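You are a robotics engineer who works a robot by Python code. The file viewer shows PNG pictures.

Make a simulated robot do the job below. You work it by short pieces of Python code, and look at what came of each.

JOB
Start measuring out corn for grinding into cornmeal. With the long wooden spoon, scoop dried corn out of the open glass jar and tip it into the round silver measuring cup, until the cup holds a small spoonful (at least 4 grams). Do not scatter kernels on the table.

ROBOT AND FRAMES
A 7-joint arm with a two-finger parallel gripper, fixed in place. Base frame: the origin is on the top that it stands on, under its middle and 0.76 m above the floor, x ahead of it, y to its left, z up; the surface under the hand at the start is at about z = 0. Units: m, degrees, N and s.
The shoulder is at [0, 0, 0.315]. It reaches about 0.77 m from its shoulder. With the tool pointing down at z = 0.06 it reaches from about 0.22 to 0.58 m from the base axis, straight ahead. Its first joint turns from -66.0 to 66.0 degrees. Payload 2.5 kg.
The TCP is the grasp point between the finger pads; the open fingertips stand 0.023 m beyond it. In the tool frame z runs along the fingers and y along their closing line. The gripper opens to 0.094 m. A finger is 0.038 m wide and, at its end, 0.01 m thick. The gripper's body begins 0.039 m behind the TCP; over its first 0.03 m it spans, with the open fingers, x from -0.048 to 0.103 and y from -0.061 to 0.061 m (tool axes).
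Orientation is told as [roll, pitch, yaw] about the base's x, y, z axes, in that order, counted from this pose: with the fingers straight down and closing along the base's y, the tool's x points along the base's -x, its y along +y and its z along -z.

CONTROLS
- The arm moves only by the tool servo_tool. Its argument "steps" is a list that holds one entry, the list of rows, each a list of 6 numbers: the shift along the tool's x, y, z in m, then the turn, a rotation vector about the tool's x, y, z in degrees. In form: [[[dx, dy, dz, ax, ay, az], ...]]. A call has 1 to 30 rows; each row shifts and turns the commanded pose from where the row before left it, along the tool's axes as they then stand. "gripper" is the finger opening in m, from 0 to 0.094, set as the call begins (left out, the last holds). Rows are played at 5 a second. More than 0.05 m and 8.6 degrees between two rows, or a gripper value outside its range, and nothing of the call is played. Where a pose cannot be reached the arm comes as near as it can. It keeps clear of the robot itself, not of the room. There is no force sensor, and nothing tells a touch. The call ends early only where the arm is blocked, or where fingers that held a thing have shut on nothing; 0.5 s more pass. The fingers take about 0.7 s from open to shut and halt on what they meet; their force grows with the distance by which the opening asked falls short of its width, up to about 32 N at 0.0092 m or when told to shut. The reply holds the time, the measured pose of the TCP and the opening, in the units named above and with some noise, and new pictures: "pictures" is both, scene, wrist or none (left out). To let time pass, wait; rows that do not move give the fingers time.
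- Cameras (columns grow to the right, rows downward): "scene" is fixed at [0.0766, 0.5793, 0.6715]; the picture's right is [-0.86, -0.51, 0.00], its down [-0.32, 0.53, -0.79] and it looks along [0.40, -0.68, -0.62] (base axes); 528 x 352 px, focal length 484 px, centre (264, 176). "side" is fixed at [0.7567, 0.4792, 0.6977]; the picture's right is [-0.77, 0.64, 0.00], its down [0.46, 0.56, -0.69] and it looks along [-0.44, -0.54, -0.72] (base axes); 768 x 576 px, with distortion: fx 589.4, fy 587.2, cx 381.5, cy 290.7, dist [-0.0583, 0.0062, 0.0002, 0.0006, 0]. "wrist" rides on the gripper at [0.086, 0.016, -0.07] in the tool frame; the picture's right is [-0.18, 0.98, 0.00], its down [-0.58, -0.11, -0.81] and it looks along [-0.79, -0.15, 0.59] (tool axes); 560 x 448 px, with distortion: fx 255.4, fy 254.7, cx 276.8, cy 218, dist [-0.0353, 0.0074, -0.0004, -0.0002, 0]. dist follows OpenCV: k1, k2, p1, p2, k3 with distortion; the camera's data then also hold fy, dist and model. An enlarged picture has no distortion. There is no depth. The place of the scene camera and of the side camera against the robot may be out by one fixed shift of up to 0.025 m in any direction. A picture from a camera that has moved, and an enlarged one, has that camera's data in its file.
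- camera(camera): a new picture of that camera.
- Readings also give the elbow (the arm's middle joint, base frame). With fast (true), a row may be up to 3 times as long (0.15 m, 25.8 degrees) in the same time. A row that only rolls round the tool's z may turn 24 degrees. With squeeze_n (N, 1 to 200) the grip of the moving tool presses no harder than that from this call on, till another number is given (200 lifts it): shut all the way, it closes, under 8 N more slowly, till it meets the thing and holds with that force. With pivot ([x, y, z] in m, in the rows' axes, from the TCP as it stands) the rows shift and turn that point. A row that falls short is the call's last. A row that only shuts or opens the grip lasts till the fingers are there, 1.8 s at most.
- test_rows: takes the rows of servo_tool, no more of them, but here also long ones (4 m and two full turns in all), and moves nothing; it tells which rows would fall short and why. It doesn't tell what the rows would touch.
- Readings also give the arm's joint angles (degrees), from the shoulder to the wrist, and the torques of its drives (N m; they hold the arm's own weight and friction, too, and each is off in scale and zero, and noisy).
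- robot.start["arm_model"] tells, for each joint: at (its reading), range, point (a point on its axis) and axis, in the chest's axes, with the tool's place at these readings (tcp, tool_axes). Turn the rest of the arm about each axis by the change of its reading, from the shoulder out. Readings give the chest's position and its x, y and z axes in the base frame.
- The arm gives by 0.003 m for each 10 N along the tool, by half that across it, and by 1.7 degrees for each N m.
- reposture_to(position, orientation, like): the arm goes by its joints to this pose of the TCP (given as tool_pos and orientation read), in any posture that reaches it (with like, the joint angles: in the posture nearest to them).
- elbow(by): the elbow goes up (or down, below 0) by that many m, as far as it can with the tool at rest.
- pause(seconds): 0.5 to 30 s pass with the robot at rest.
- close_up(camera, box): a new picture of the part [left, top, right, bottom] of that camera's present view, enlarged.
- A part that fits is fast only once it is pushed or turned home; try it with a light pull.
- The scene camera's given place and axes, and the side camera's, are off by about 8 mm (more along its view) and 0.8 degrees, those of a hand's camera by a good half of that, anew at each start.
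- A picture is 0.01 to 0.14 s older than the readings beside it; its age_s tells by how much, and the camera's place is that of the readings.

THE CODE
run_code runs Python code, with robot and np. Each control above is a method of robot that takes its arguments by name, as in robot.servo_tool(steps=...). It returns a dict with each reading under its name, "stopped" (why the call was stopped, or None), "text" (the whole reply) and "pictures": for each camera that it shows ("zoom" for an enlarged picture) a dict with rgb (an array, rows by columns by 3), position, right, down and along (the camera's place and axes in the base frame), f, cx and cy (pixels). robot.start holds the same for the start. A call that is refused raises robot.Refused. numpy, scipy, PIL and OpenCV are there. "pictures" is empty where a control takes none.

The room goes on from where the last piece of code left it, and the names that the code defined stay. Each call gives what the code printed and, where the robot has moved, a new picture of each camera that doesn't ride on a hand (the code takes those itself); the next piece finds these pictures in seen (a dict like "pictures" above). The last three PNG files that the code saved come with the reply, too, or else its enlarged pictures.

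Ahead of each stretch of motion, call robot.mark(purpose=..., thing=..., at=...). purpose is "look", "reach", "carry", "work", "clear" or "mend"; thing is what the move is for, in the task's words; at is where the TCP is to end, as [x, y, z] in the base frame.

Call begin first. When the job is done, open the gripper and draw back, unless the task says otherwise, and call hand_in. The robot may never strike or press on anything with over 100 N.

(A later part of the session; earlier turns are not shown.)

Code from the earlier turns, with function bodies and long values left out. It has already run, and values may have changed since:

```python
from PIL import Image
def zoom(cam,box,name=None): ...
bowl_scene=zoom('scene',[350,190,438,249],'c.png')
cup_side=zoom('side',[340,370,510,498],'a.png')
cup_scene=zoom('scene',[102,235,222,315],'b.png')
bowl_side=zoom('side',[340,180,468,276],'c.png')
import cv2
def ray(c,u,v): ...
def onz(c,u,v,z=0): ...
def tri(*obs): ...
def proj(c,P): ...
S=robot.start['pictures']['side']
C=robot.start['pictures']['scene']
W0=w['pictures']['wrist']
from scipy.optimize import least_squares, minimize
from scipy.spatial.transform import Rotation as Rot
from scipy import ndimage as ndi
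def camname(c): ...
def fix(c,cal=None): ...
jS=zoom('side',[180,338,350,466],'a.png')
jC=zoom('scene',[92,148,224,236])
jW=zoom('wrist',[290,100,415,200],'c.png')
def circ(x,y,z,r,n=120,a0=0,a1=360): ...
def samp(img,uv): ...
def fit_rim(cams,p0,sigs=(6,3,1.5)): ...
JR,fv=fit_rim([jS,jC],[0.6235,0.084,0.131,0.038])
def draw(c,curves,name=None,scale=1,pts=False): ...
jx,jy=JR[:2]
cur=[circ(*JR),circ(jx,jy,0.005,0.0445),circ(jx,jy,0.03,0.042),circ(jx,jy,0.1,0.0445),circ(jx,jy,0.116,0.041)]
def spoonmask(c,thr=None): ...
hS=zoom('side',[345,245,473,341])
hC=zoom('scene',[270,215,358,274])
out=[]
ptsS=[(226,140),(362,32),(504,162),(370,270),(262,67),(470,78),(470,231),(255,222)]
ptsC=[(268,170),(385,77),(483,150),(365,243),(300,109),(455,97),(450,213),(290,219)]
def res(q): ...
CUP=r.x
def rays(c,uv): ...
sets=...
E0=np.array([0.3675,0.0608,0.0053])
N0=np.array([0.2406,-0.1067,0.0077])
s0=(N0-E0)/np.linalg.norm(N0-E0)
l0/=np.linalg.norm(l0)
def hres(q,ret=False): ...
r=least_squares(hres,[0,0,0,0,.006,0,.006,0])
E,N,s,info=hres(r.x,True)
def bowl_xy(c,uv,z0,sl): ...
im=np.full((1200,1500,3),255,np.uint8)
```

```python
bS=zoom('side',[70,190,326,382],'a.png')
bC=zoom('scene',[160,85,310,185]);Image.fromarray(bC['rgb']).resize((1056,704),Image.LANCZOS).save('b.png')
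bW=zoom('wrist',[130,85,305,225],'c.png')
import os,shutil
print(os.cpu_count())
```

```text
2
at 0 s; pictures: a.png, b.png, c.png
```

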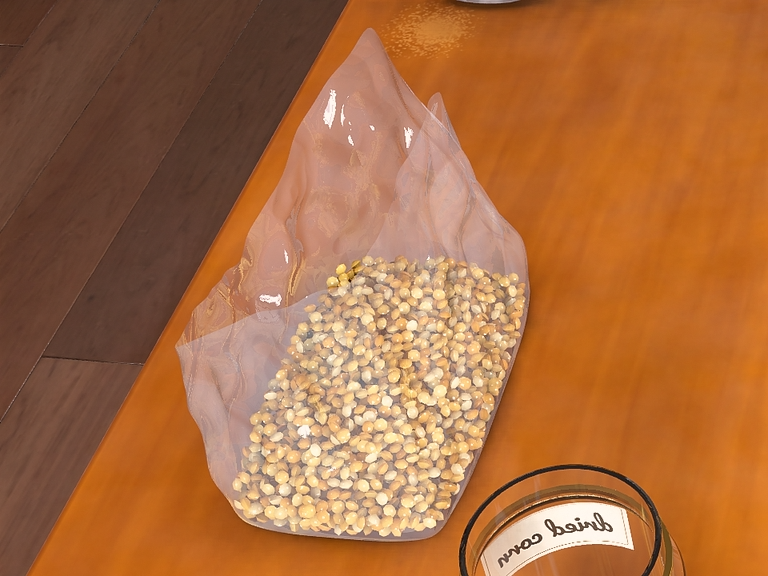

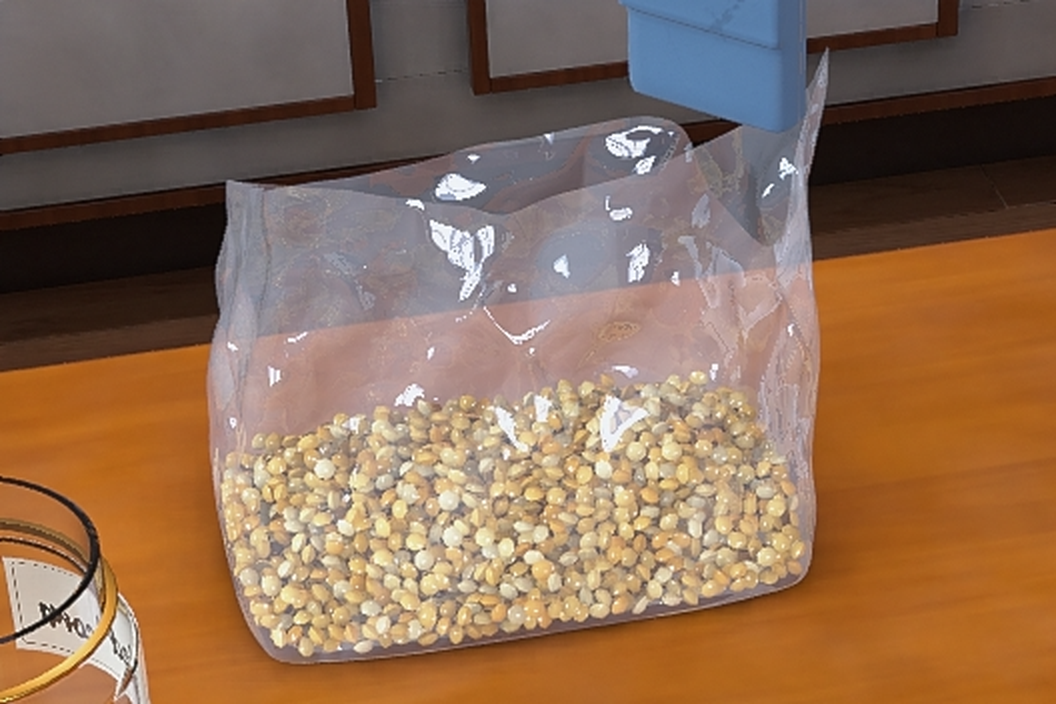

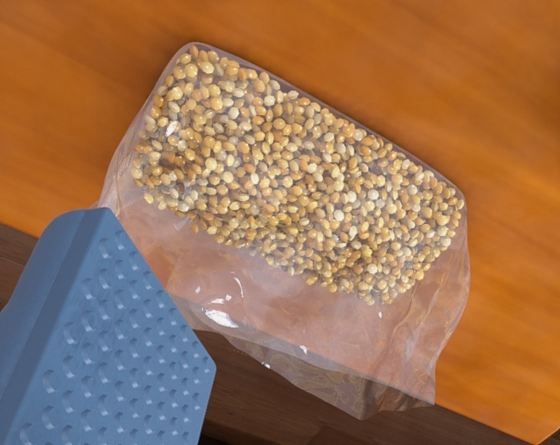

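```python
print(tri((fix(bS),176,346),(fix(bC),113,90)),tri((fix(bS),370,28),(fix(bC),414,24)))
print(tri((fix(bS),176,346),(fix(bC),113,90),(bW,435,404)))
AM=robot.start['arm_model']
Q0=np.array(AM['at']);PT=np.array(AM['point']);AX=np.array(AM['axis']);AX/=np.linalg.norm(AX,axis=1)[:,None];LIM=np.array(AM['range'])
CH=np.array([0,0,0.315]);R0=np.diag([-1.,1,-1])
def fk(q):
    R=np.eye(3);t=np.zeros(3);pts=[];axs=[]
    for i in range(7):
        p=R@PT[i]+t;a=R@AX[i];pts.append(p+CH);axs.append(a)
        Ri=Rot.from_rotvec(a*np.radians(q[i]-Q0[i])).as_matrix()
        R=Ri@R;t=Ri@(t-p)+p
    return R@np.array(AM['tcp'])+t+CH,R@R0,np.array(pts),np.array(axs)
def ori2R(o): return Rot.from_euler('xyz',o,degrees=True).as_matrix()@R0
def R2ori(R): return Rot.from_matrix(R@R0.T).as_euler('xyz',degrees=True)
def mkrows(p,R,poses):
    rows=[]
    for p2,R2 in poses:
        rows.append([float(x) for x in np.r_[R.T@(p2-p),np.degrees(Rot.from_matrix(R.T@R2).as_rotvec())]]);p,R=p2,R2
    return rows
print(np.linalg.norm(PT[3]),np.linalg.norm(PT[5]-PT[3]))
P0=np.array(robot.start['tool_pos']);
# probe the reach: tool tilted 60 deg toward -y, wrist pushed outward
Rt=Rot.from_euler('x',-60,degrees=True).as_matrix()@ori2R([0,0,-90])
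poses=[(np.array([0.45,0,0.25]),ori2R([0,0,-90])),(np.array([0.5,0,0.25]),Rt)]
for rr in np.arange(0.57,0.612,0.003):
    wv=np.array([np.cos(.26),np.sin(.26),0.0])*rr+CH
    poses.append((wv+0.171*Rt[:,2],Rt))
t=robot.test_rows(steps=[mkrows(P0,R0,poses)]);print(t['text']);print(t.keys())
```

```text
(array([ 0.696 , -0.1265,  0.1191]), [0.0009, 0.0009]) (array([ 0.5399, -0.2294,  0.1599]), [0.0, 0.0])
(array([ 0.6863, -0.0969,  0.1312]), [0.0171, 0.0118, 0.0212])
0.3012164338146244 0.3013168598004433
would fall short: row 15, 16, 17 (row 15: the arm is stretched; short by 0.004 m and 0.0 degrees; no clear posture reaches the last pose from here; it does with the tool turned by [21.0, -11.0, 18.0] degrees about the base axes)
dict_keys(['stopped', 'text', 'would fall short', 'pictures'])
at 0 s; pictures: scene, side
```

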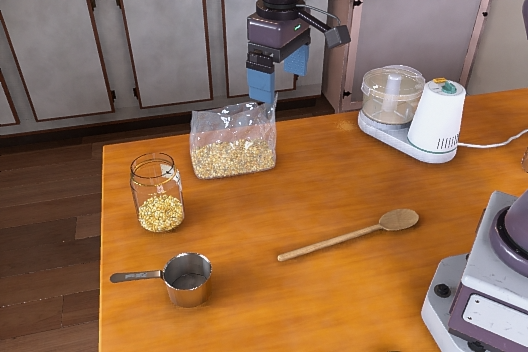

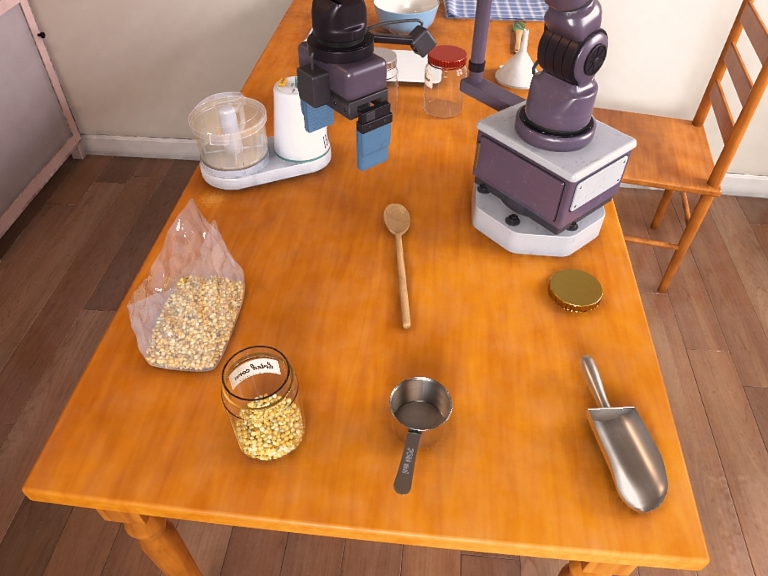

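```python
TT=np.array([0,2,5,10,15,20,30,38,50,60,70,78,84,88])/1000
WW=np.array([5.7,9.5,13,17,20,22,23.7,24,23,20.8,16.8,12,7.8,5.5])/1000
DD=np.array([2,3.5,5.2,7.3,8.8,10,11.4,12,12,11.6,10.8,9.8,9.2,8.8])/1000
def spoon_pts():
    rim=[];und=[];han=[]
    for t in np.r_[0,1,2,3.5,np.arange(5,88,2.5)]/1000:
        w_=np.interp(t,TT,WW);d=np.interp(t,TT,DD)
        rim+= [(-t,w_,0),(-t,-w_,0)]
        for a in np.radians(np.arange(15,180,15)): und.append((-t,w_*np.cos(a),-d*np.sin(a)**1.3))
    rim+=[(0,0,0),(0,.003,0),(0,-.003,0)]
    for t in np.arange(0.088,0.2,0.002):
        for a in np.radians(np.arange(0,360,22.5)): han.append((-t,0.0058*np.cos(a),-0.003+0.0058*np.sin(a)))
    return np.array(rim),np.array(und),np.array(han)
RIM,UND,HAN=spoon_pts();ALLP=np.vstack([RIM,UND,HAN]);FRONT=ALLP[ALLP[:,0]>-0.03];REAR=ALLP[ALLP[:,0]<=-0.03]
PROF=np.array([(0.038,0.1316),(0.038,0.113),(0.0443,0.100),(0.0443,0.003)]);HT=0.0014
JC=JR[:2].copy()
def jdist(P):
    Q=np.c_[np.hypot(P[:,0]-JC[0],P[:,1]-JC[1]),P[:,2]];D=[]
    for a,b in zip(PROF[:-1],PROF[1:]):
        t=np.clip((Q-a)@(b-a)/((b-a)@(b-a)),0,1);D.append(np.linalg.norm(Q-a-t[:,None]*(b-a),axis=1))
    D=np.min(D,0)
    out=(Q[:,1]<PROF[0,1])&(Q[:,0]>np.interp(Q[:,1],PROF[::-1,1],PROF[::-1,0]))
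    return np.where(out,-D,D)-HT
def Rs(phi,th,de): return Rot.from_euler('ZYZ',[phi,90-th,de],degrees=True).as_matrix()
def grasp_tf(L,beta):
    b=np.radians(beta);up=np.array([0,np.sin(b),np.cos(b)]);x=np.array([1.,0,0]);z=-up
    return np.array([-L,0,-0.003])+0.018*up,np.c_[x,np.cross(z,x),z]
def reach(tip,R,G): return np.linalg.norm(tip+R@(G[0]-0.171*G[1][:,2])-CH)
def place(phi,th,de,u,z):
    R=Rs(phi,th,de);h=np.array([np.cos(np.radians(phi)),np.sin(np.radians(phi)),0])
    d=np.radians(de);low=np.array([-0.016+0.016*np.cos(d),-0.016*np.sin(d),0])
    return np.r_[JC,z]+u*h-R@low,R
def best(phi,u,z,G,clr=0.003,RM=0.595,sg=-1):
    for th in np.arange(90,0,-1.):
        for de in np.arange(0,25,1.):
            tip,R=place(phi,th,sg*de,u,z)
            if reach(tip,R,G)<=RM: break
        else: continue
        if jdist(tip+REAR@R.T).min()>=clr: return int(th),int(de)
stations=[(-0.012,0.03),(-0.01,0.007),(0.015,0.007),(0.036,0.008),(0.042,0.02),(0.042,0.04),(0.042,0.06),(0.042,0.08),(0.041,0.098),(0.035,0.112),(0.035,0.128)]
for L,beta in((0.26,7.5),(0.26,0),(0.26,12),(0.24,7.5)):
    G=grasp_tf(L,beta);print('L',L,'beta',beta)
    for phi in (60,75,90,100,110,120):
        print(phi,[best(phi,u,z,G) for u,z in stations])
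```

```text
L 0.26 beta 7.5
60 [None, None, None, None, None, None, (38, 13), (49, 0), (57, 0), (63, 0), (75, 0)]
75 [None, None, None, None, None, None, (40, 6), (49, 1), (57, 0), (63, 0), (75, 0)]
90 [None, None, None, (22, 9), (28, 7), (34, 5), (40, 4), (49, 3), (57, 3), (63, 3), (75, 3)]
100 [(6, 5), (5, 6), (16, 4), (25, 3), (29, 3), (34, 3), (40, 3), (49, 4), (57, 6), (63, 7), (75, 10)]
110 [(7, 0), (6, 0), (17, 0), (25, 0), (30, 0), (34, 1), (40, 3), (48, 5), (57, 9), (62, 12), (74, 17)]
120 [(7, 0), (6, 0), (17, 0), (25, 0), (30, 0), (34, 0), (40, 2), (48, 7), (56, 12), (61, 16), (73, 24)]
L 0.26 beta 0
60 [None, None, None, None, None, None, None, (48, 7), (57, 0), (63, 0), (75, 0)]
75 [None, None, None, None, None, None, (37, 14), (48, 8), (57, 4), (63, 2), (75, 0)]
90 [None, None, None, None, None, (31, 12), (39, 10), (48, 9), (57, 8), (63, 8), (75, 9)]
100 [(3, 12), None, (12, 11), (21, 10), (27, 9), (33, 9), (39, 9), (48, 10), (56, 11), (62, 13), (74, 16)]
110 [(6, 5), (5, 5), (16, 5), (24, 5), (29, 6), (33, 7), (40, 8), (47, 11), (56, 14), (61, 17), (73, 22)]
120 [(7, 0), (6, 0), (17, 0), (25, 2), (29, 3), (34, 5), (40, 8), (47, 12), None, (58, 20), (64, 24)]
L 0.26 beta 12
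60 [None, None, None, None, None, None, (40, 6), (49, 0), (57, 0), (63, 0), (75, 0)]
75 [None, None, None, None, None, (34, 6), (41, 2), (49, 0), (57, 0), (63, 0), (75, 0)]
90 [(5, 9), (2, 11), (16, 6), (25, 4), (29, 3), (34, 2), (41, 0), (49, 0), (57, 0), (63, 0), (75, 0)]
100 [(7, 2), (6, 2), (17, 1), (25, 0), (30, 0), (34, 0), (41, 0), (49, 1), (57, 2), (63, 4), (75, 7)]
110 [(7, 0), (6, 0), (17, 0), (25, 0), (30, 0), (34, 0), (41, 0), (49, 3), (57, 6), (63, 9), (74, 14)]
120 [(7, 0), (6, 0), (17, 0), (25, 0), (30, 0), (34, 0), (41, 0), (48, 4), (57, 10), (62, 14), (73, 21)]
L 0.24 beta 7.5
60 [None, None, None, None, None, None, None, (49, 3), (57, 0), (63, 0), (75, 0)]
75 [None, None, None, None, None, None, (40, 8), (49, 3), (57, 0), (63, 0), (75, 0)]
90 [None, None, None, None, (28, 8), (34, 6), (40, 5), (49, 3), (57, 2), (63, 2), (75, 3)]
100 [(6, 6), (5, 7), (16, 5), (25, 4), (29, 4), (34, 3), (40, 3), (49, 4), (57, 5), (63, 7), (75, 10)]
110 [(7, 0), (6, 0), (17, 0), (25, 0), (30, 0), (34, 0), (41, 2), (48, 5), (57, 8), (62, 11), (74, 16)]
120 [(7, 0), (6, 0), (17, 0), (25, 0), (30, 0), (34, 0), (41, 2), (48, 6), (56, 11), (61, 15), (73, 23)]
at 0 s; pictures: none, as the robot has not moved
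```

```python
from scipy.spatial.transform import Slerp, RotationSpline
from scipy.interpolate import PchipInterpolator, CubicSpline
CMD=[np.array([0.4145,-0.0098,0.3303]),R0.copy()]
LOG=[]
def play(poses,**kw):
    r=None
    for i in range(0,len(poses),30):
        part=poses[i:i+30]
        r=robot.servo_tool(steps=[mkrows(CMD[0],CMD[1],part)],**kw)
        CMD[0],CMD[1]=part[-1][0].copy(),part[-1][1].copy()
        LOG.append(r)
        e=np.array(r['tool_pos'])-CMD[0];er=np.degrees(Rot.from_matrix(ori2R(r['orientation'])@CMD[1].T).as_rotvec())
        print('t',r['time'],'pos',r['tool_pos'],'ori',r['orientation'],'open',r['opening'],'err',e,er,'stop',r['stopped']);print('  q',r['joint angles'],'tau',r['joint torques'])
        if r['stopped']: print(r['text']);break
    return r
def ease(n): 
    t=np.arange(1,n+1)/n; return 0.5-0.5*np.cos(np.pi*t)
def line(p,R,n):
    sl=Slerp([0,1],Rot.from_matrix([CMD[1],R]))
    return [(CMD[0]+(p-CMD[0])*a,sl(a).as_matrix()) for a in ease(n)]
def rowmax(poses,start=None):
    st=start or CMD
    r=np.array(mkrows(st[0],st[1],poses));return np.linalg.norm(r[:,:3],axis=1).max(),np.linalg.norm(r[:,3:],axis=1).max()
def test(poses):
    t=robot.test_rows(steps=[mkrows(CMD[0],CMD[1],poses)]);print(t['text'])
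sh=np.r_[s[:2],0]/np.linalg.norm(s[:2]);lh=np.cross([0,0,1],sh)
up=np.array([0,0,1.])*np.cos(np.radians(2))+lh*np.sin(np.radians(2))
RG=np.c_[sh,np.cross(-up,sh),-up];HG=E+s*0.034
PG=np.r_[HG[:2],0.0065]+up*0.0178
print(PG,R2ori(RG))
poses=line(PG+up*0.035,RG,12);print(rowmax(poses));test(poses+[(PG,RG)])
robot.mark(purpose='reach',thing='long wooden spoon',at=[float(x) for x in PG])
r=play(poses,gripper=0.04,pictures='wrist')
w1=r['pictures']['wrist'];Image.fromarray(w1['rgb']).resize((1120,896),Image.LANCZOS).save('c.png')
def zat(cam,P,mag,name=None,scale=1):
    c=S if cam=='side' else C;u,v=proj(fix(c),P)[0];H,Wd=c['rgb'].shape[:2];hw,hh=Wd/mag/2,H/mag/2
    u=np.clip(u,hw,Wd-hw);v=np.clip(v,hh,H-hh)
    z=zoom(cam,[int(round(u-hw)),int(round(v-hh)),int(round(u+hw)),int(round(v+hh))])
    if name: Image.fromarray(z['rgb']).resize((int(z['rgb'].shape[1]*scale),int(z['rgb'].shape[0]*scale)),Image.LANCZOS).save(name)
    return z
g_side1=zat('side',CMD[0]-[0,0,0.025],6,'a.png');g_scene1=zat('scene',CMD[0]-[0,0,0.025],6,'b.png',2);pose1=(CMD[0].copy(),CMD[1].copy(),r)
```

```text
[0.3473 0.0335 0.0243] [ 2.     -0.     53.0591]
(np.float64(0.036522936302728584), np.float64(6.870873049191569))
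every row is in reach
t 2.8 pos [0.3496, 0.0329, 0.0579] ori [2.0, 0.1, 53.1] open 0.0398 err [ 0.0013  0.0002 -0.0014] [-0.0799  0.0601  0.0409] stop None
  q [2.0, 46.2, 7.8, 115.8, -12.7, 20.2, -37.5] tau [0.39, -8.08, 0.32, -2.06, 0.07, -0.02, 0.05]
at 3 s; pictures: scene, side, c.png, a.png, b.png
```

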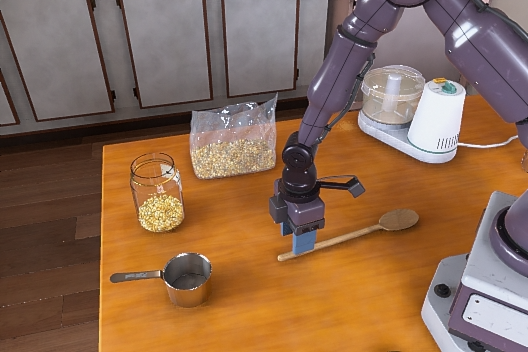

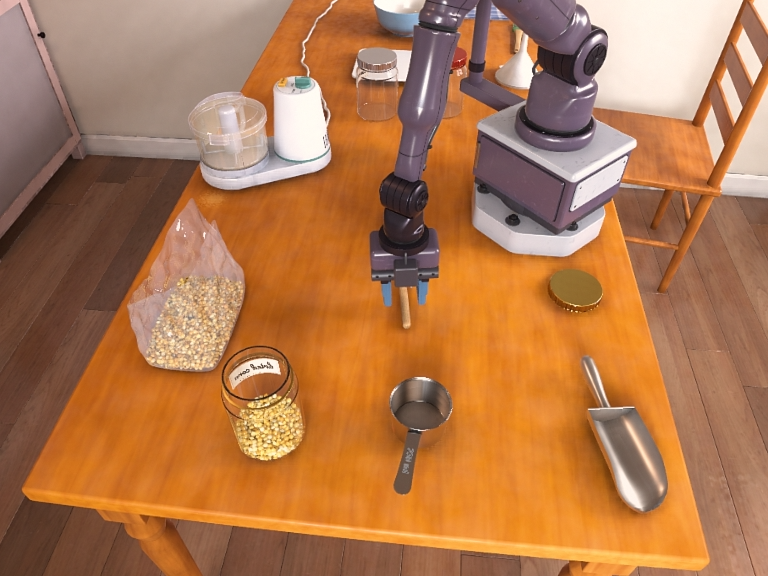

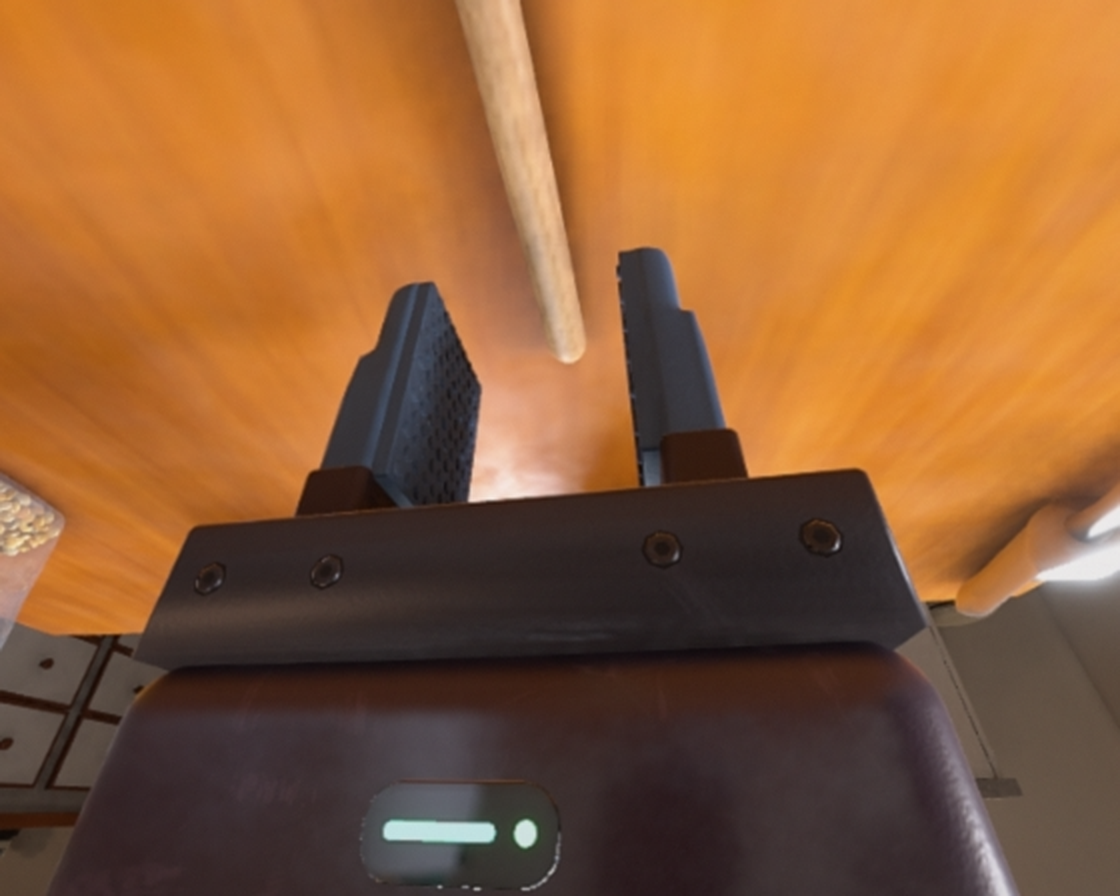

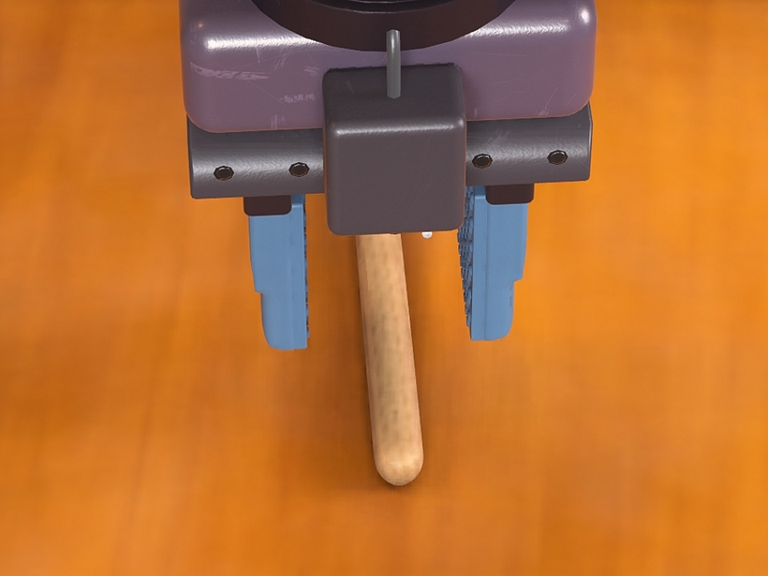

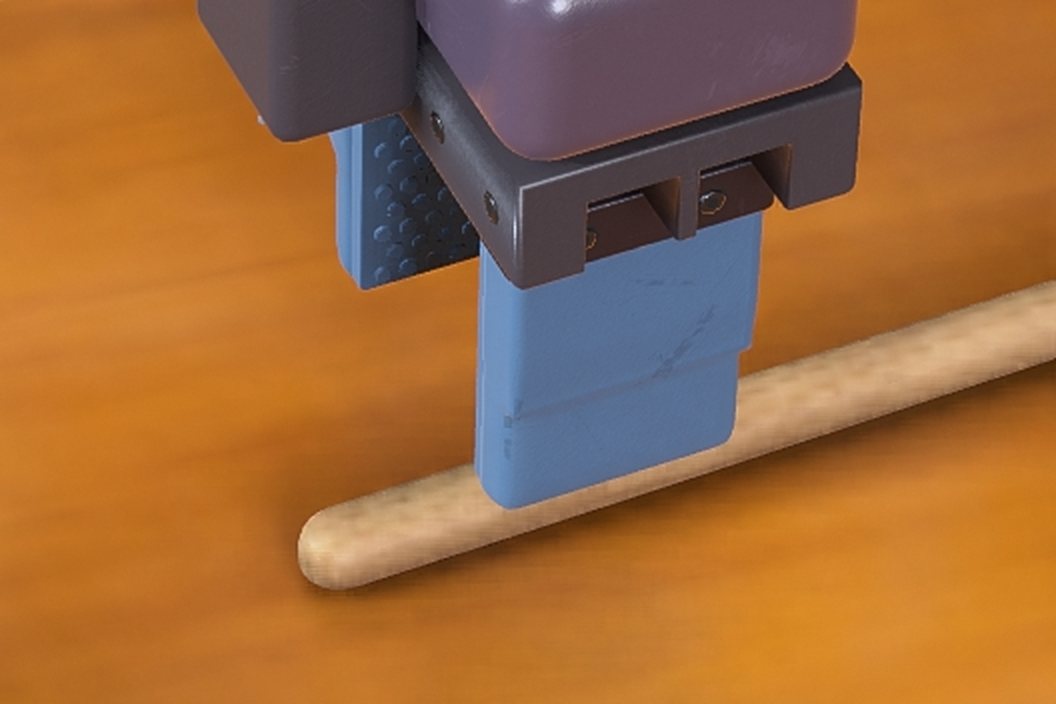

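```python
def meas(n=6):
    ps=[];Rr=[]
    for i in range(n):
        c=robot.camera(camera='wrist')
        pc=c['pictures']['wrist'];ps.append(pc['position']);Rr.append(np.c_[pc['right'],pc['down'],pc['along']])
    return np.array(ps),Rr,c
ps,Rr,c=meas();print(ps,c.keys())
Pm=np.array(r['tool_pos']);Rm=ori2R(r['orientation'])
print('cam in tool',Rm.T@(ps.mean(0)-Pm), R0.T@(W0['position']-P0), RG.T@(ps.mean(0)-CMD[0]))
for tp,a,b in(((-0.019,-0.02,0.023),(307,348),(180.7,144.7)),((-0.019,0.02,0.023),(471,340),(237.7,238.5))):
    X,e=tri((fix(g_side1),*a),(fix(g_scene1),*b));print(X,X-(Pm+Rm@tp),X-(CMD[0]+CMD[1]@tp),e)
print(tri((fix(g_side1),399,464),(fix(g_scene1),167,274)),tri((fix(g_side1),399,464),(fix(g_scene1),167,274),(w1,283.7,173.5)))
print(fk(np.array(r['joint angles']))[0])
```

```text
[[ 0.2862 -0.028   0.1276]
 [ 0.2862 -0.028   0.1276]
 [ 0.2862 -0.028   0.1276]
 [ 0.2862 -0.028   0.1276]
 [ 0.2862 -0.028   0.1276]
 [ 0.2862 -0.028   0.1276]] dict_keys(['stopped', 'text', 'taken', 'pictures'])
cam in tool [ 0.0869  0.0166 -0.069 ] [ 0.0857  0.0162 -0.0692] [ 0.0858  0.0155 -0.0678]
[0.3761 0.0344 0.0335] [-0.0002 -0.0022 -0.0007] [ 0.0011 -0.002  -0.0021] [0.0003, 0.0003]
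[0.3429 0.0592 0.0338] [-0.0015 -0.0013 -0.0017] [-0.0002 -0.0012 -0.0031] [0.0, 0.0]
(array([0.3663, 0.0594, 0.0046]), [0.0007, 0.0007]) (array([0.3666, 0.0584, 0.0036]), [0.0013, 0.0005, 0.0009])
[0.3489 0.0332 0.0572]
at 3 s; pictures: none, as the robot has not moved
```

```python
PG2=CMD[0]-up*0.0337-lh*0.001
robot.mark(purpose='reach',thing='long wooden spoon',at=[float(x) for x in PG2])
r=play(line(PG2,RG,4),gripper=0.026)
r=play([(PG2,RG)],gripper=0.0,pictures='wrist')
w2=r['pictures']['wrist'];Image.fromarray(w2['rgb']).resize((1120,896),Image.LANCZOS).save('c.png')
g_side2=zat('side',CMD[0]-[0,0,0.01],6,'a.png');g_scene2=zoom('scene',[270,180,426,284]);Image.fromarray(g_scene2['rgb']).resize((1056,704),Image.LANCZOS).save('b.png');pose2=(CMD[0].copy(),CMD[1].copy(),r)
bowl_scene2=zoom('scene',[350,190,438,249])
```

```text
t 3.9 pos [0.3476, 0.0338, 0.0244] ori [2.0, 0.1, 53.1] open 0.0259 err [ 0.0011 -0.0002 -0.0012] [-0.0799  0.0601  0.0409] stop None
  q [0.6, 52.1, 6.2, 113.8, -13.4, 16.2, -36.7] tau [-0.33, -8.56, 0.33, -1.84, 0.02, -0.04, 0.11]
t 4.5 pos [0.3471, 0.0336, 0.0245] ori [1.9, 0.0, 53.0] open 0.0113 err [ 0.0006 -0.0004 -0.0011] [-0.0601 -0.0799 -0.0591] stop None
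  q [0.6, 52.0, 6.2, 113.9, -13.4, 16.1, -36.7] tau [-0.27, -8.11, 0.43, -2.05, 0.1, 0.12, 0.13]
at 5 s; pictures: scene, side, c.png, a.png, b.png
```

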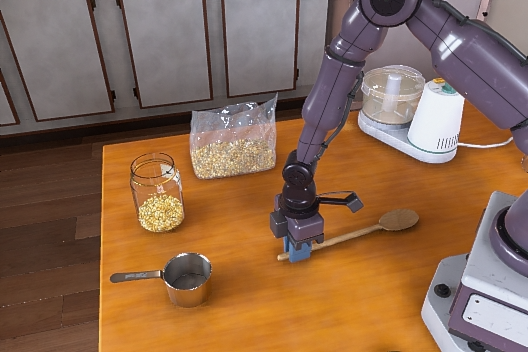

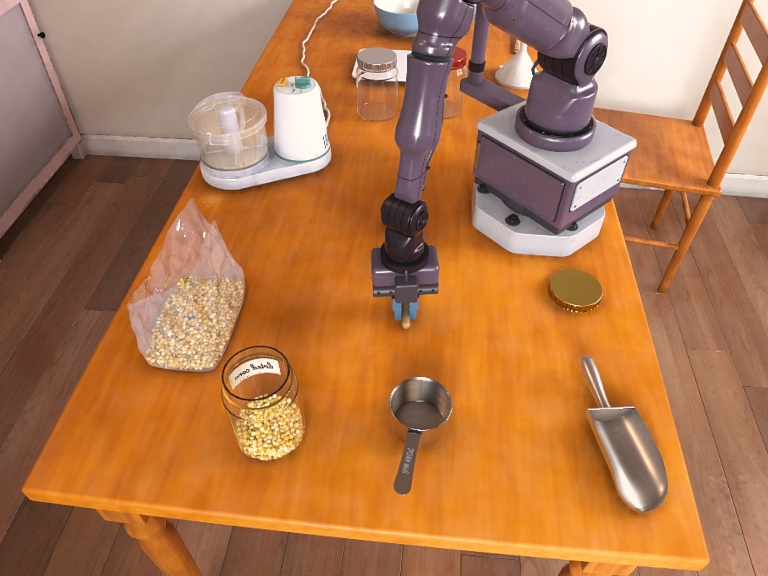

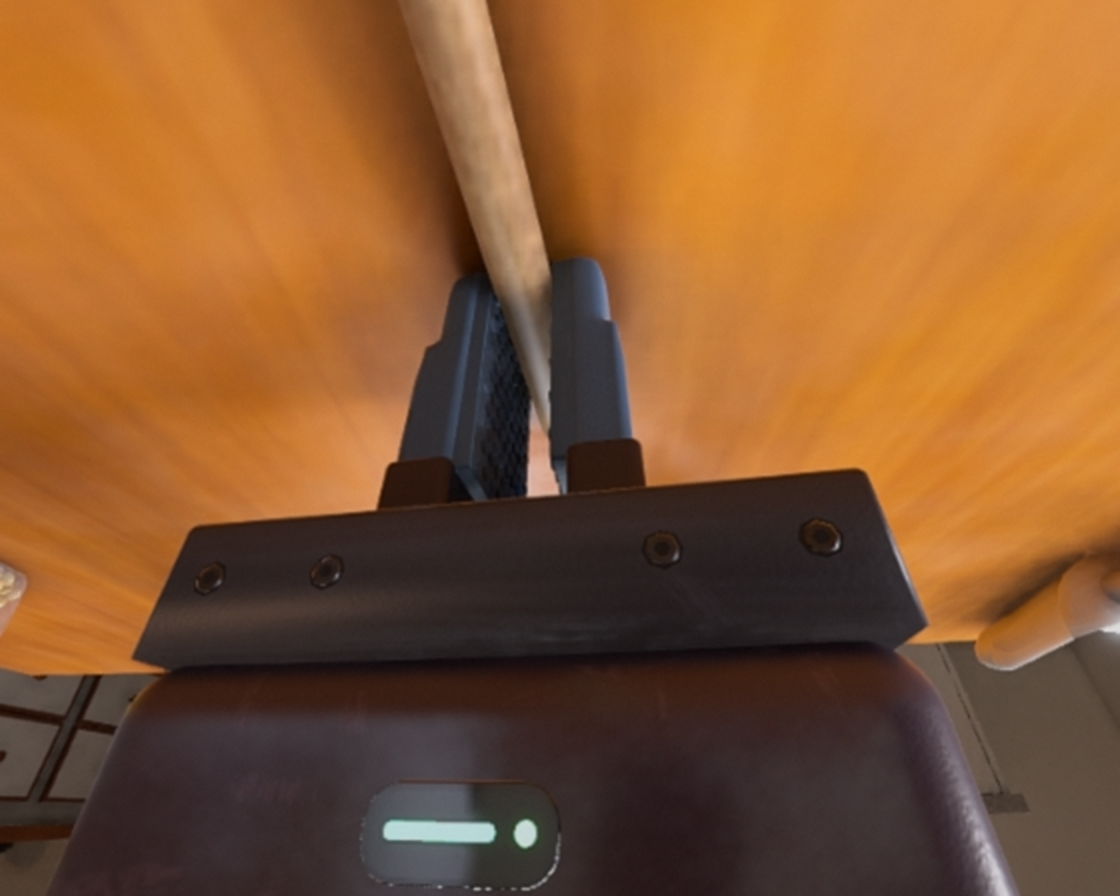

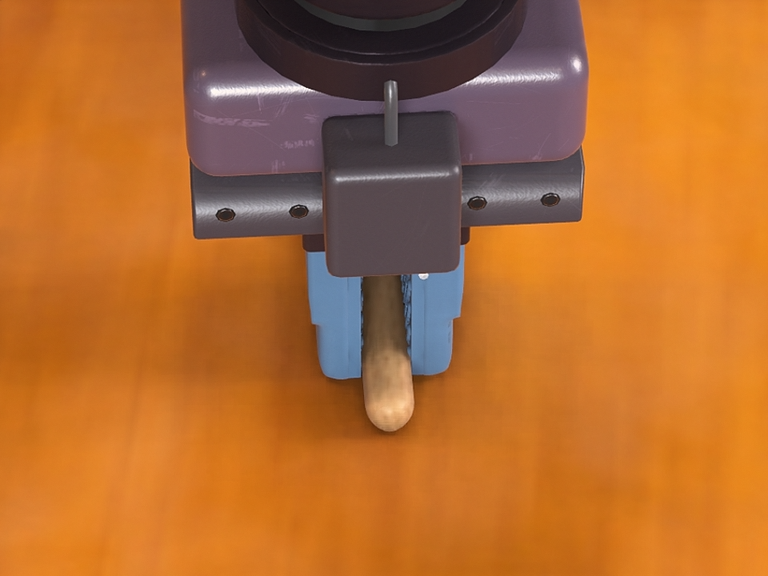

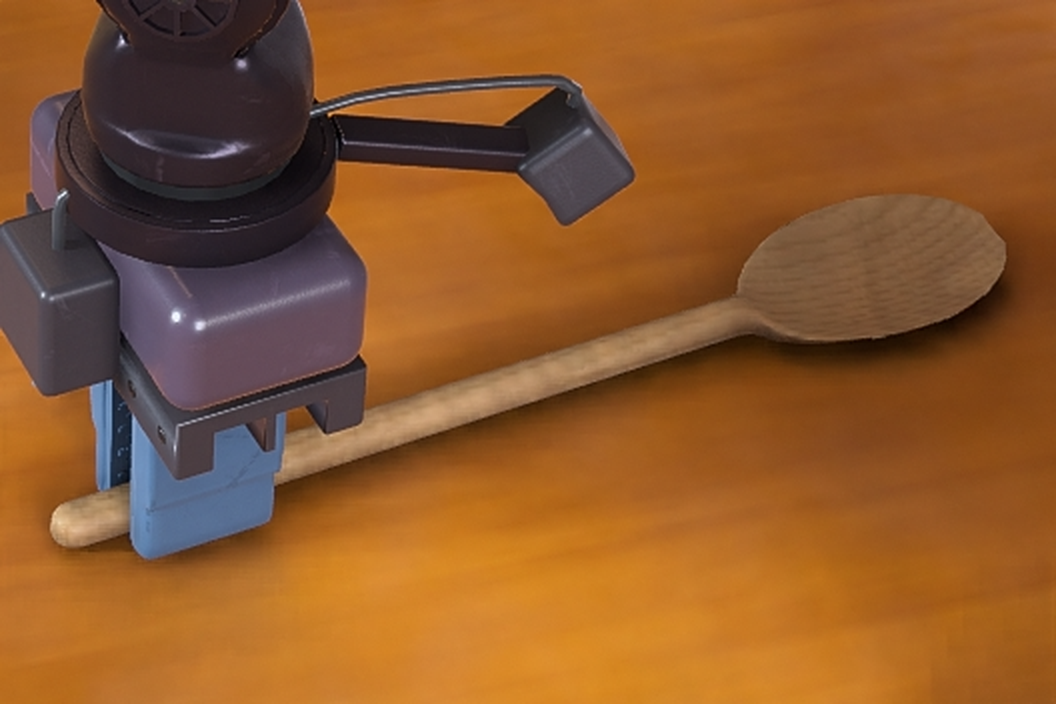

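```python
TIP0=np.array([0.1899,-0.174,0.0120])
RS0=Rot.from_euler('ZYX',[-126.94,-0.5,7.5],degrees=True).as_matrix()
Ptool=np.array([0.3465,0.0325,0.0235])  # TCP as the cameras see it
G=(RS0.T@(Ptool-TIP0),RS0.T@RG);print(G)
def tool_of(tip,R): return tip+R@G[0],R@G[1]
def spoon_of(p,Rt):
    R=Rt@G[1].T; return p-R@G[0],R
def ik(p,R,q):
    q=np.array(q,float)
    for it in range(60):
        pc,Rc,pts,axs=fk(q)
        e=np.r_[p-pc,Rot.from_matrix(R@Rc.T).as_rotvec()*0.2]
        if np.linalg.norm(e)<1e-5: break
        J=np.vstack([np.cross(axs,pc-pts).T,axs.T*0.2])
        q+=np.degrees(J.T@np.linalg.solve(J@J.T+1e-5*np.eye(6),e))
    return q
tipA,RA=place(130,14,0,-0.002,0.158);PA,RTA=tool_of(tipA,RA);print(PA,R2ori(RTA),reach(tipA,RA,G))
def sm(x): x=np.clip(x,0,1);return x*x*(3-2*x)
def trap(n,f=0.2):
    t=(np.arange(n)+0.5)/n;v=np.minimum(1,np.minimum(t,1-t)/f);v=np.sin(v*np.pi/2);return np.cumsum(v)/v.sum()
def bez(P,a):
    P=[np.array(p,float) for p in P]
    while len(P)>1: P=[(1-a)*p+a*q for p,q in zip(P[:-1],P[1:])]
    return P[0]
poses=[]
for a in trap(26,0.18):
    p=bez([CMD[0],CMD[0]+[0,0,0.18],PA+[-0.13,-0.03,0.0],PA],a)
    b=bez([0,0,0.45,0.85,1],a)
    R=Rot.from_euler('ZYX',[233.06+(130-233.06)*b,-0.5+76.5*b,7.5*(1-b)],degrees=True).as_matrix()
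    poses.append((p,R@G[1]))
print(rowmax(poses));test(poses)
q=np.array(r['joint angles'])
for p,R in poses:
    q=ik(p,R,q);tp,Rr=spoon_of(p,R);print(p,tp,round(jdist(tp+ALLP@Rr.T).min(),3),round(reach(tp,Rr,G),3),q.round(0))
```

```text
(array([-0.2591,  0.0029,  0.0135]), array([[ 1.    ,  0.0003, -0.0087],
       [-0.0012, -0.9863, -0.165 ],
       [-0.0086,  0.165 , -0.9862]]))
[0.654  0.0426 0.4126] [  9.7753 -76.4954 -50.2834] 0.5647766714488628
(np.float64(0.025959341014071952), np.float64(7.478084480798324))
every row is in reach
[0.3466 0.034  0.0296] [ 0.1899 -0.1724  0.018 ] -0.463 0.371 [  1.  51.   7. 114. -13.  17. -37.]
[0.347  0.034  0.0411] [ 0.1896 -0.1719  0.0289] -0.463 0.367 [  1.  49.   7. 115. -13.  18. -37.]
[0.3485 0.0338 0.0591] [ 0.1884 -0.1698  0.0442] -0.462 0.363 [  3.  46.   8. 116. -12.  20. -37.]
[0.3519 0.0334 0.0815] [ 0.186  -0.165   0.0609] -0.462 0.359 [  5.  42.  10. 117. -11.  22. -38.]
[0.3572 0.0329 0.1057] [ 0.183  -0.1571  0.0763] -0.461 0.357 [  8.  38.  13. 118.  -8.  24. -38.]
[0.3643 0.0322 0.1299] [ 0.1802 -0.146   0.0892] -0.458 0.357 [ 11.  35.  15. 118.  -5.  26. -38.]
[0.373  0.0314 0.1538] [ 0.1786 -0.1317  0.0998] -0.452 0.357 [ 14.  31.  18. 118.  -2.  27. -38.]
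[0.3831 0.0306 0.1775] [ 0.1792 -0.1141  0.1085] -0.444 0.359 [ 17.  28.  20. 117.   2.  27. -38.]
[0.3946 0.0298 0.2007] [ 0.183  -0.0937  0.1154] -0.433 0.361 [ 19.  25.  22. 117.   6.  27. -36.]
[0.4072 0.029  0.2233] [ 0.1908 -0.0709  0.121 ] -0.417 0.364 [ 21.  23.  22. 116.   9.  26. -35.]
[0.421  0.0282 0.2453] [ 0.2035 -0.0466  0.1254] -0.397 0.368 [ 21.  20.  23. 115.  12.  24. -31.]
[0.4358 0.0276 0.2664] [ 0.2213 -0.0218  0.1292] -0.374 0.372 [ 20.  18.  22. 114.  14.  22. -27.]
[0.4515 0.0271 0.2866] [0.2444 0.0023 0.1324] -0.346 0.377 [ 16.  17.  19. 113.  13.  18. -20.]
[0.4679 0.0268 0.3057] [0.2723 0.0248 0.1354] 0.197 0.383 [ 10.  16.  13. 111.   9.  15. -10.]
[0.485  0.0266 0.3237] [0.3044 0.0445 0.1384] 0.191 0.391 [ -2.  15.   1. 109.   2.  12.   3.]
[0.5026 0.0268 0.3404] [0.3398 0.0608 0.1413] 0.182 0.402 [-17.  17. -15. 107.  -6.   9.  19.]
[0.5206 0.0272 0.3556] [0.3772 0.0734 0.1444] 0.165 0.415 [-33.  20. -32. 103. -13.   8.  33.]
[0.539  0.028  0.3693] [0.4156 0.0821 0.1476] 0.139 0.431 [-44.  26. -45.  99. -14.   8.  43.]
[0.5575 0.0291 0.3814] [0.4539 0.0872 0.1508] 0.11 0.45 [-50.  33. -54.  94. -13.  10.  50.]
[0.576  0.0306 0.3917] [0.491  0.0893 0.1537] 0.081 0.47 [-52.  41. -60.  88. -11.  13.  55.]
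[0.5945 0.0325 0.4   ] [0.5262 0.0891 0.1563] 0.054 0.492 [-51.  48. -64.  81.  -9.  17.  60.]
[0.6128 0.035  0.4064] [0.5589 0.0874 0.1581] 0.033 0.514 [-49.  54. -67.  73.  -8.  22.  64.]
[0.6295 0.0377 0.4103] [0.5868 0.0853 0.1589] 0.025 0.534 [-47.  59. -69.  65.  -7.  27.  67.]
[0.6427 0.0402 0.4121] [0.6075 0.0836 0.1588] 0.031 0.551 [-44.  63. -70.  58.  -6.  32.  70.]
[0.6511 0.042  0.4126] [0.6201 0.0827 0.1583] 0.037 0.561 [-42.  65. -70.  53.  -6.  35.  71.]
[0.654  0.0426 0.4126] [0.6243 0.0824 0.158 ] 0.038 0.565 [-41.  66. -70.  51.  -6.  36.  71.]
at 5 s; pictures: scene, side
```

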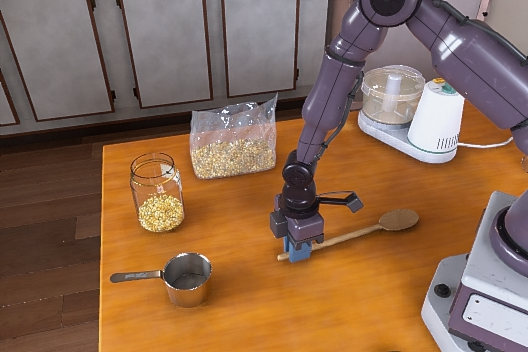

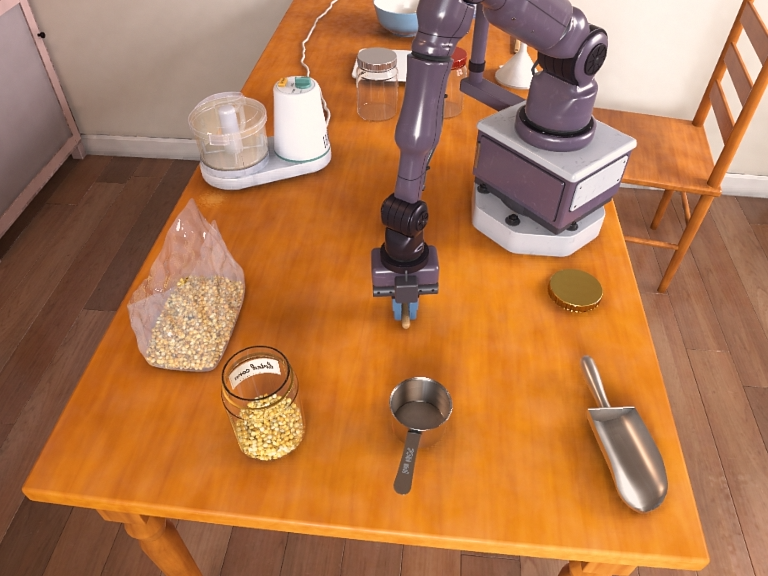

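```python
tipA,RA=place(122,12,0,-0.004,0.158);PA,RTA=tool_of(tipA,RA);print(PA,R2ori(RTA),reach(tipA,RA,G))
poses=[]
for a in trap(28,0.15):
    p=bez([CMD[0],CMD[0]+[0.005,0,0.10],[0.50,-0.02,0.26],PA+[-0.06,-0.03,-0.01],PA],a)
    b=bez([0,0,0.7,1,1],a);c=bez([0,0,0.15,0.78,1],a)
    R=Rot.from_euler('ZYX',[233.06+(122-233.06)*b,-0.5+78.5*c,7.5*(1-b)],degrees=True).as_matrix()
    poses.append((p,R@G[1]))
print(rowmax(poses));test(poses)
q=np.array(r['joint angles'])
for p,R in poses:
    q=ik(p,R,q);tp,Rr=spoon_of(p,R);print(p,tp,round(abs(jdist(tp+ALLP@Rr.T)).min(),3),round(reach(tp,Rr,G),3),q.round(0))
```

```text
[0.6443 0.0446 0.4142] [  9.8248 -78.4954 -58.3318] 0.5747080355264905
(np.float64(0.024646572835995105), np.float64(7.6602027870306655))
every row is in reach
[0.3467 0.034  0.0286] [ 0.19   -0.1724  0.0171] 0.281 0.371 [  1.  51.   7. 114. -13.  17. -37.]
[0.3478 0.0338 0.0373] [ 0.1899 -0.1717  0.0255] 0.28 0.37 [  1.  50.   7. 115. -13.  18. -37.]
[0.3508 0.033  0.0507] [ 0.1884 -0.169   0.0379] 0.278 0.368 [  2.  47.   8. 115. -12.  20. -37.]
[0.3563 0.0314 0.0674] [ 0.1852 -0.1631  0.0523] 0.275 0.369 [  4.  45.   9. 115. -11.  22. -36.]
[0.364  0.0292 0.0852] [ 0.1809 -0.1537  0.0663] 0.27 0.371 [  5.  42.  10. 114.  -9.  24. -35.]
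[0.3734 0.0266 0.1034] [ 0.1767 -0.1408  0.0794] 0.264 0.375 [  7.  40.  11. 113.  -6.  27. -34.]
[0.3843 0.0239 0.1221] [ 0.1735 -0.1243  0.0913] 0.256 0.38 [  8.  38.  11. 112.  -3.  29. -32.]
[0.3964 0.0211 0.1412] [ 0.1726 -0.1041  0.102 ] 0.248 0.386 [  9.  36.  11. 111.  -1.  30. -29.]
[0.4095 0.0184 0.1605] [ 0.1748 -0.0807  0.1114] 0.235 0.392 [  9.  34.  11. 109.   2.  31. -26.]
[0.4235 0.0158 0.1799] [ 0.1812 -0.0546  0.1195] 0.224 0.398 [  9.  32.  10. 108.   4.  32. -21.]
[0.438  0.0136 0.1995] [ 0.1924 -0.0268  0.1262] 0.212 0.403 [  8.  30.   9. 106.   6.  31. -16.]
[0.4529 0.0118 0.219 ] [0.2089 0.0015 0.1316] 0.198 0.409 [  6.  28.   6. 105.   7.  30. -10.]
[0.4681 0.0104 0.2383] [0.2305 0.0292 0.1359] 0.185 0.415 [  3.  27.   3. 103.   7.  29.  -3.]
[0.4834 0.0096 0.2574] [0.257  0.0549 0.1391] 0.174 0.422 [ -2.  26.  -2. 102.   5.  27.   6.]
[0.4986 0.0093 0.2762] [0.2877 0.0775 0.1414] 0.165 0.429 [ -8.  26.  -8. 100.   1.  26.  16.]
[0.5137 0.0096 0.2944] [0.3215 0.0961 0.1431] 0.159 0.438 [-16.  26. -15.  97.  -3.  25.  28.]
[0.5285 0.0106 0.3119] [0.3572 0.1102 0.1444] 0.154 0.449 [-24.  28. -24.  94.  -8.  25.  39.]
[0.5429 0.0121 0.3286] [0.3937 0.1194 0.1455] 0.142 0.461 [-31.  30. -32.  91. -12.  25.  49.]
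[0.5569 0.0143 0.3444] [0.4298 0.1239 0.1466] 0.122 0.475 [-37.  34. -39.  86. -15.  27.  58.]
[0.5704 0.017  0.359 ] [0.4645 0.1242 0.1479] 0.098 0.489 [-40.  39. -45.  82. -18.  29.  65.]
[0.5834 0.0203 0.3724] [0.4969 0.121  0.1495] 0.074 0.505 [-43.  43. -50.  77. -19.  32.  70.]
[0.5958 0.0241 0.3842] [0.5267 0.1151 0.1514] 0.053 0.52 [-43.  48. -53.  71. -20.  36.  74.]
[0.6076 0.0282 0.3944] [0.5535 0.1075 0.1534] 0.035 0.535 [-43.  52. -56.  65. -21.  39.  77.]
[0.6188 0.0327 0.4028] [0.5774 0.0991 0.1554] 0.023 0.548 [-42.  56. -58.  60. -22.  42.  79.]
[0.6291 0.0373 0.4089] [0.5978 0.0911 0.1571] 0.025 0.56 [-41.  60. -59.  54. -22.  45.  81.]
[0.6372 0.0411 0.4124] [0.6129 0.0851 0.1579] 0.033 0.568 [-39.  62. -60.  49. -23.  47.  82.]
[0.6425 0.0437 0.4139] [0.6221 0.0817 0.158 ] 0.037 0.573 [-38.  64. -61.  46. -23.  48.  82.]
[0.6443 0.0446 0.4142] [0.6251 0.0806 0.158 ] 0.038 0.575 [-38.  64. -61.  45. -23.  49.  82.]
at 5 s; pictures: scene, side
```

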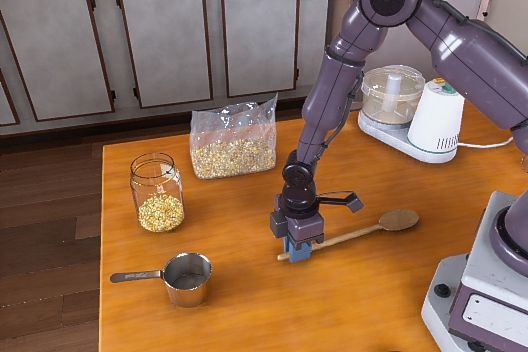

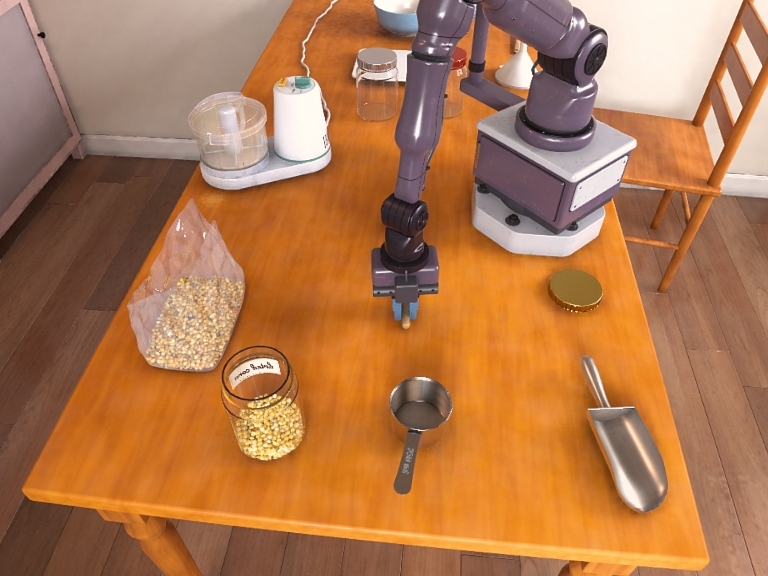

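```python
robot.mark(purpose='carry',thing='long wooden spoon',at=[float(x) for x in PA])
r=play(poses,pictures='wrist')
w3=r['pictures']['wrist']
def cur_spoon(): return spoon_of(np.array(LOG[-1]['tool_pos']),ori2R(LOG[-1]['orientation']))
tp,Rr=spoon_of(*CMD);print(tp,cur_spoon()[0])
a3=zat('side',tp+[0,0,0.03],4);b3=zat('scene',tp+[0,0,0.03],4);pose3=(CMD[0].copy(),CMD[1].copy(),r)
AXL=np.c_[-np.arange(0.09,0.29,0.004),np.zeros(50),np.full(50,-0.003)]
cur=[circ(*JR),tp+RIM@Rr.T,tp+AXL@Rr.T]
draw(a3,cur,'a.png',1.5);draw(b3,cur,'b.png',2);
Image.fromarray(np.hstack([w2['rgb'],w3['rgb']])).save('c.png')
```

```text
t 6.5 pos [0.401, 0.0191, 0.1451] ori [3.6, -6.8, 28.1] open 0.0 err [-0.2433 -0.0255 -0.2691] [15.041  75.8997 69.6245] stop stopped in row 9: the held thing left the tool; the commanded pose is now the measured one
  q [9.1, 35.5, 11.1, 110.3, -0.1, 30.5, -28.3] tau [-0.09, -7.63, 0.73, -3.32, 0.17, -0.12, 0.04]
time: 6.5
tool_pos: [0.401, 0.0191, 0.1451]
orientation: [3.6, -6.8, 28.1]
opening: 0.0
joint angles: [9.1, 35.5, 11.1, 110.3, -0.1, 30.5, -28.3]
joint torques: [-0.09, -7.63, 0.73, -3.32, 0.17, -0.12, 0.04]
elbow: [0.1941, -0.0275, 0.5424]
joints allow a turn about the tool's z of: [250.0, -190.0]
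chest position: [-0.0006, 0.0002, 0.3147]
chest axes: [[1.0, 0.0, 0.0], [0.0, 1.0, 0.0], [0.0, 0.0, 1.0]]
stopped in row 9: the held thing left the tool; the commanded pose is now the measured one
[0.6251 0.0806 0.158 ] [ 0.1745 -0.1003  0.103 ]
at 7 s; pictures: scene, side, a.png, b.png, c.png
```

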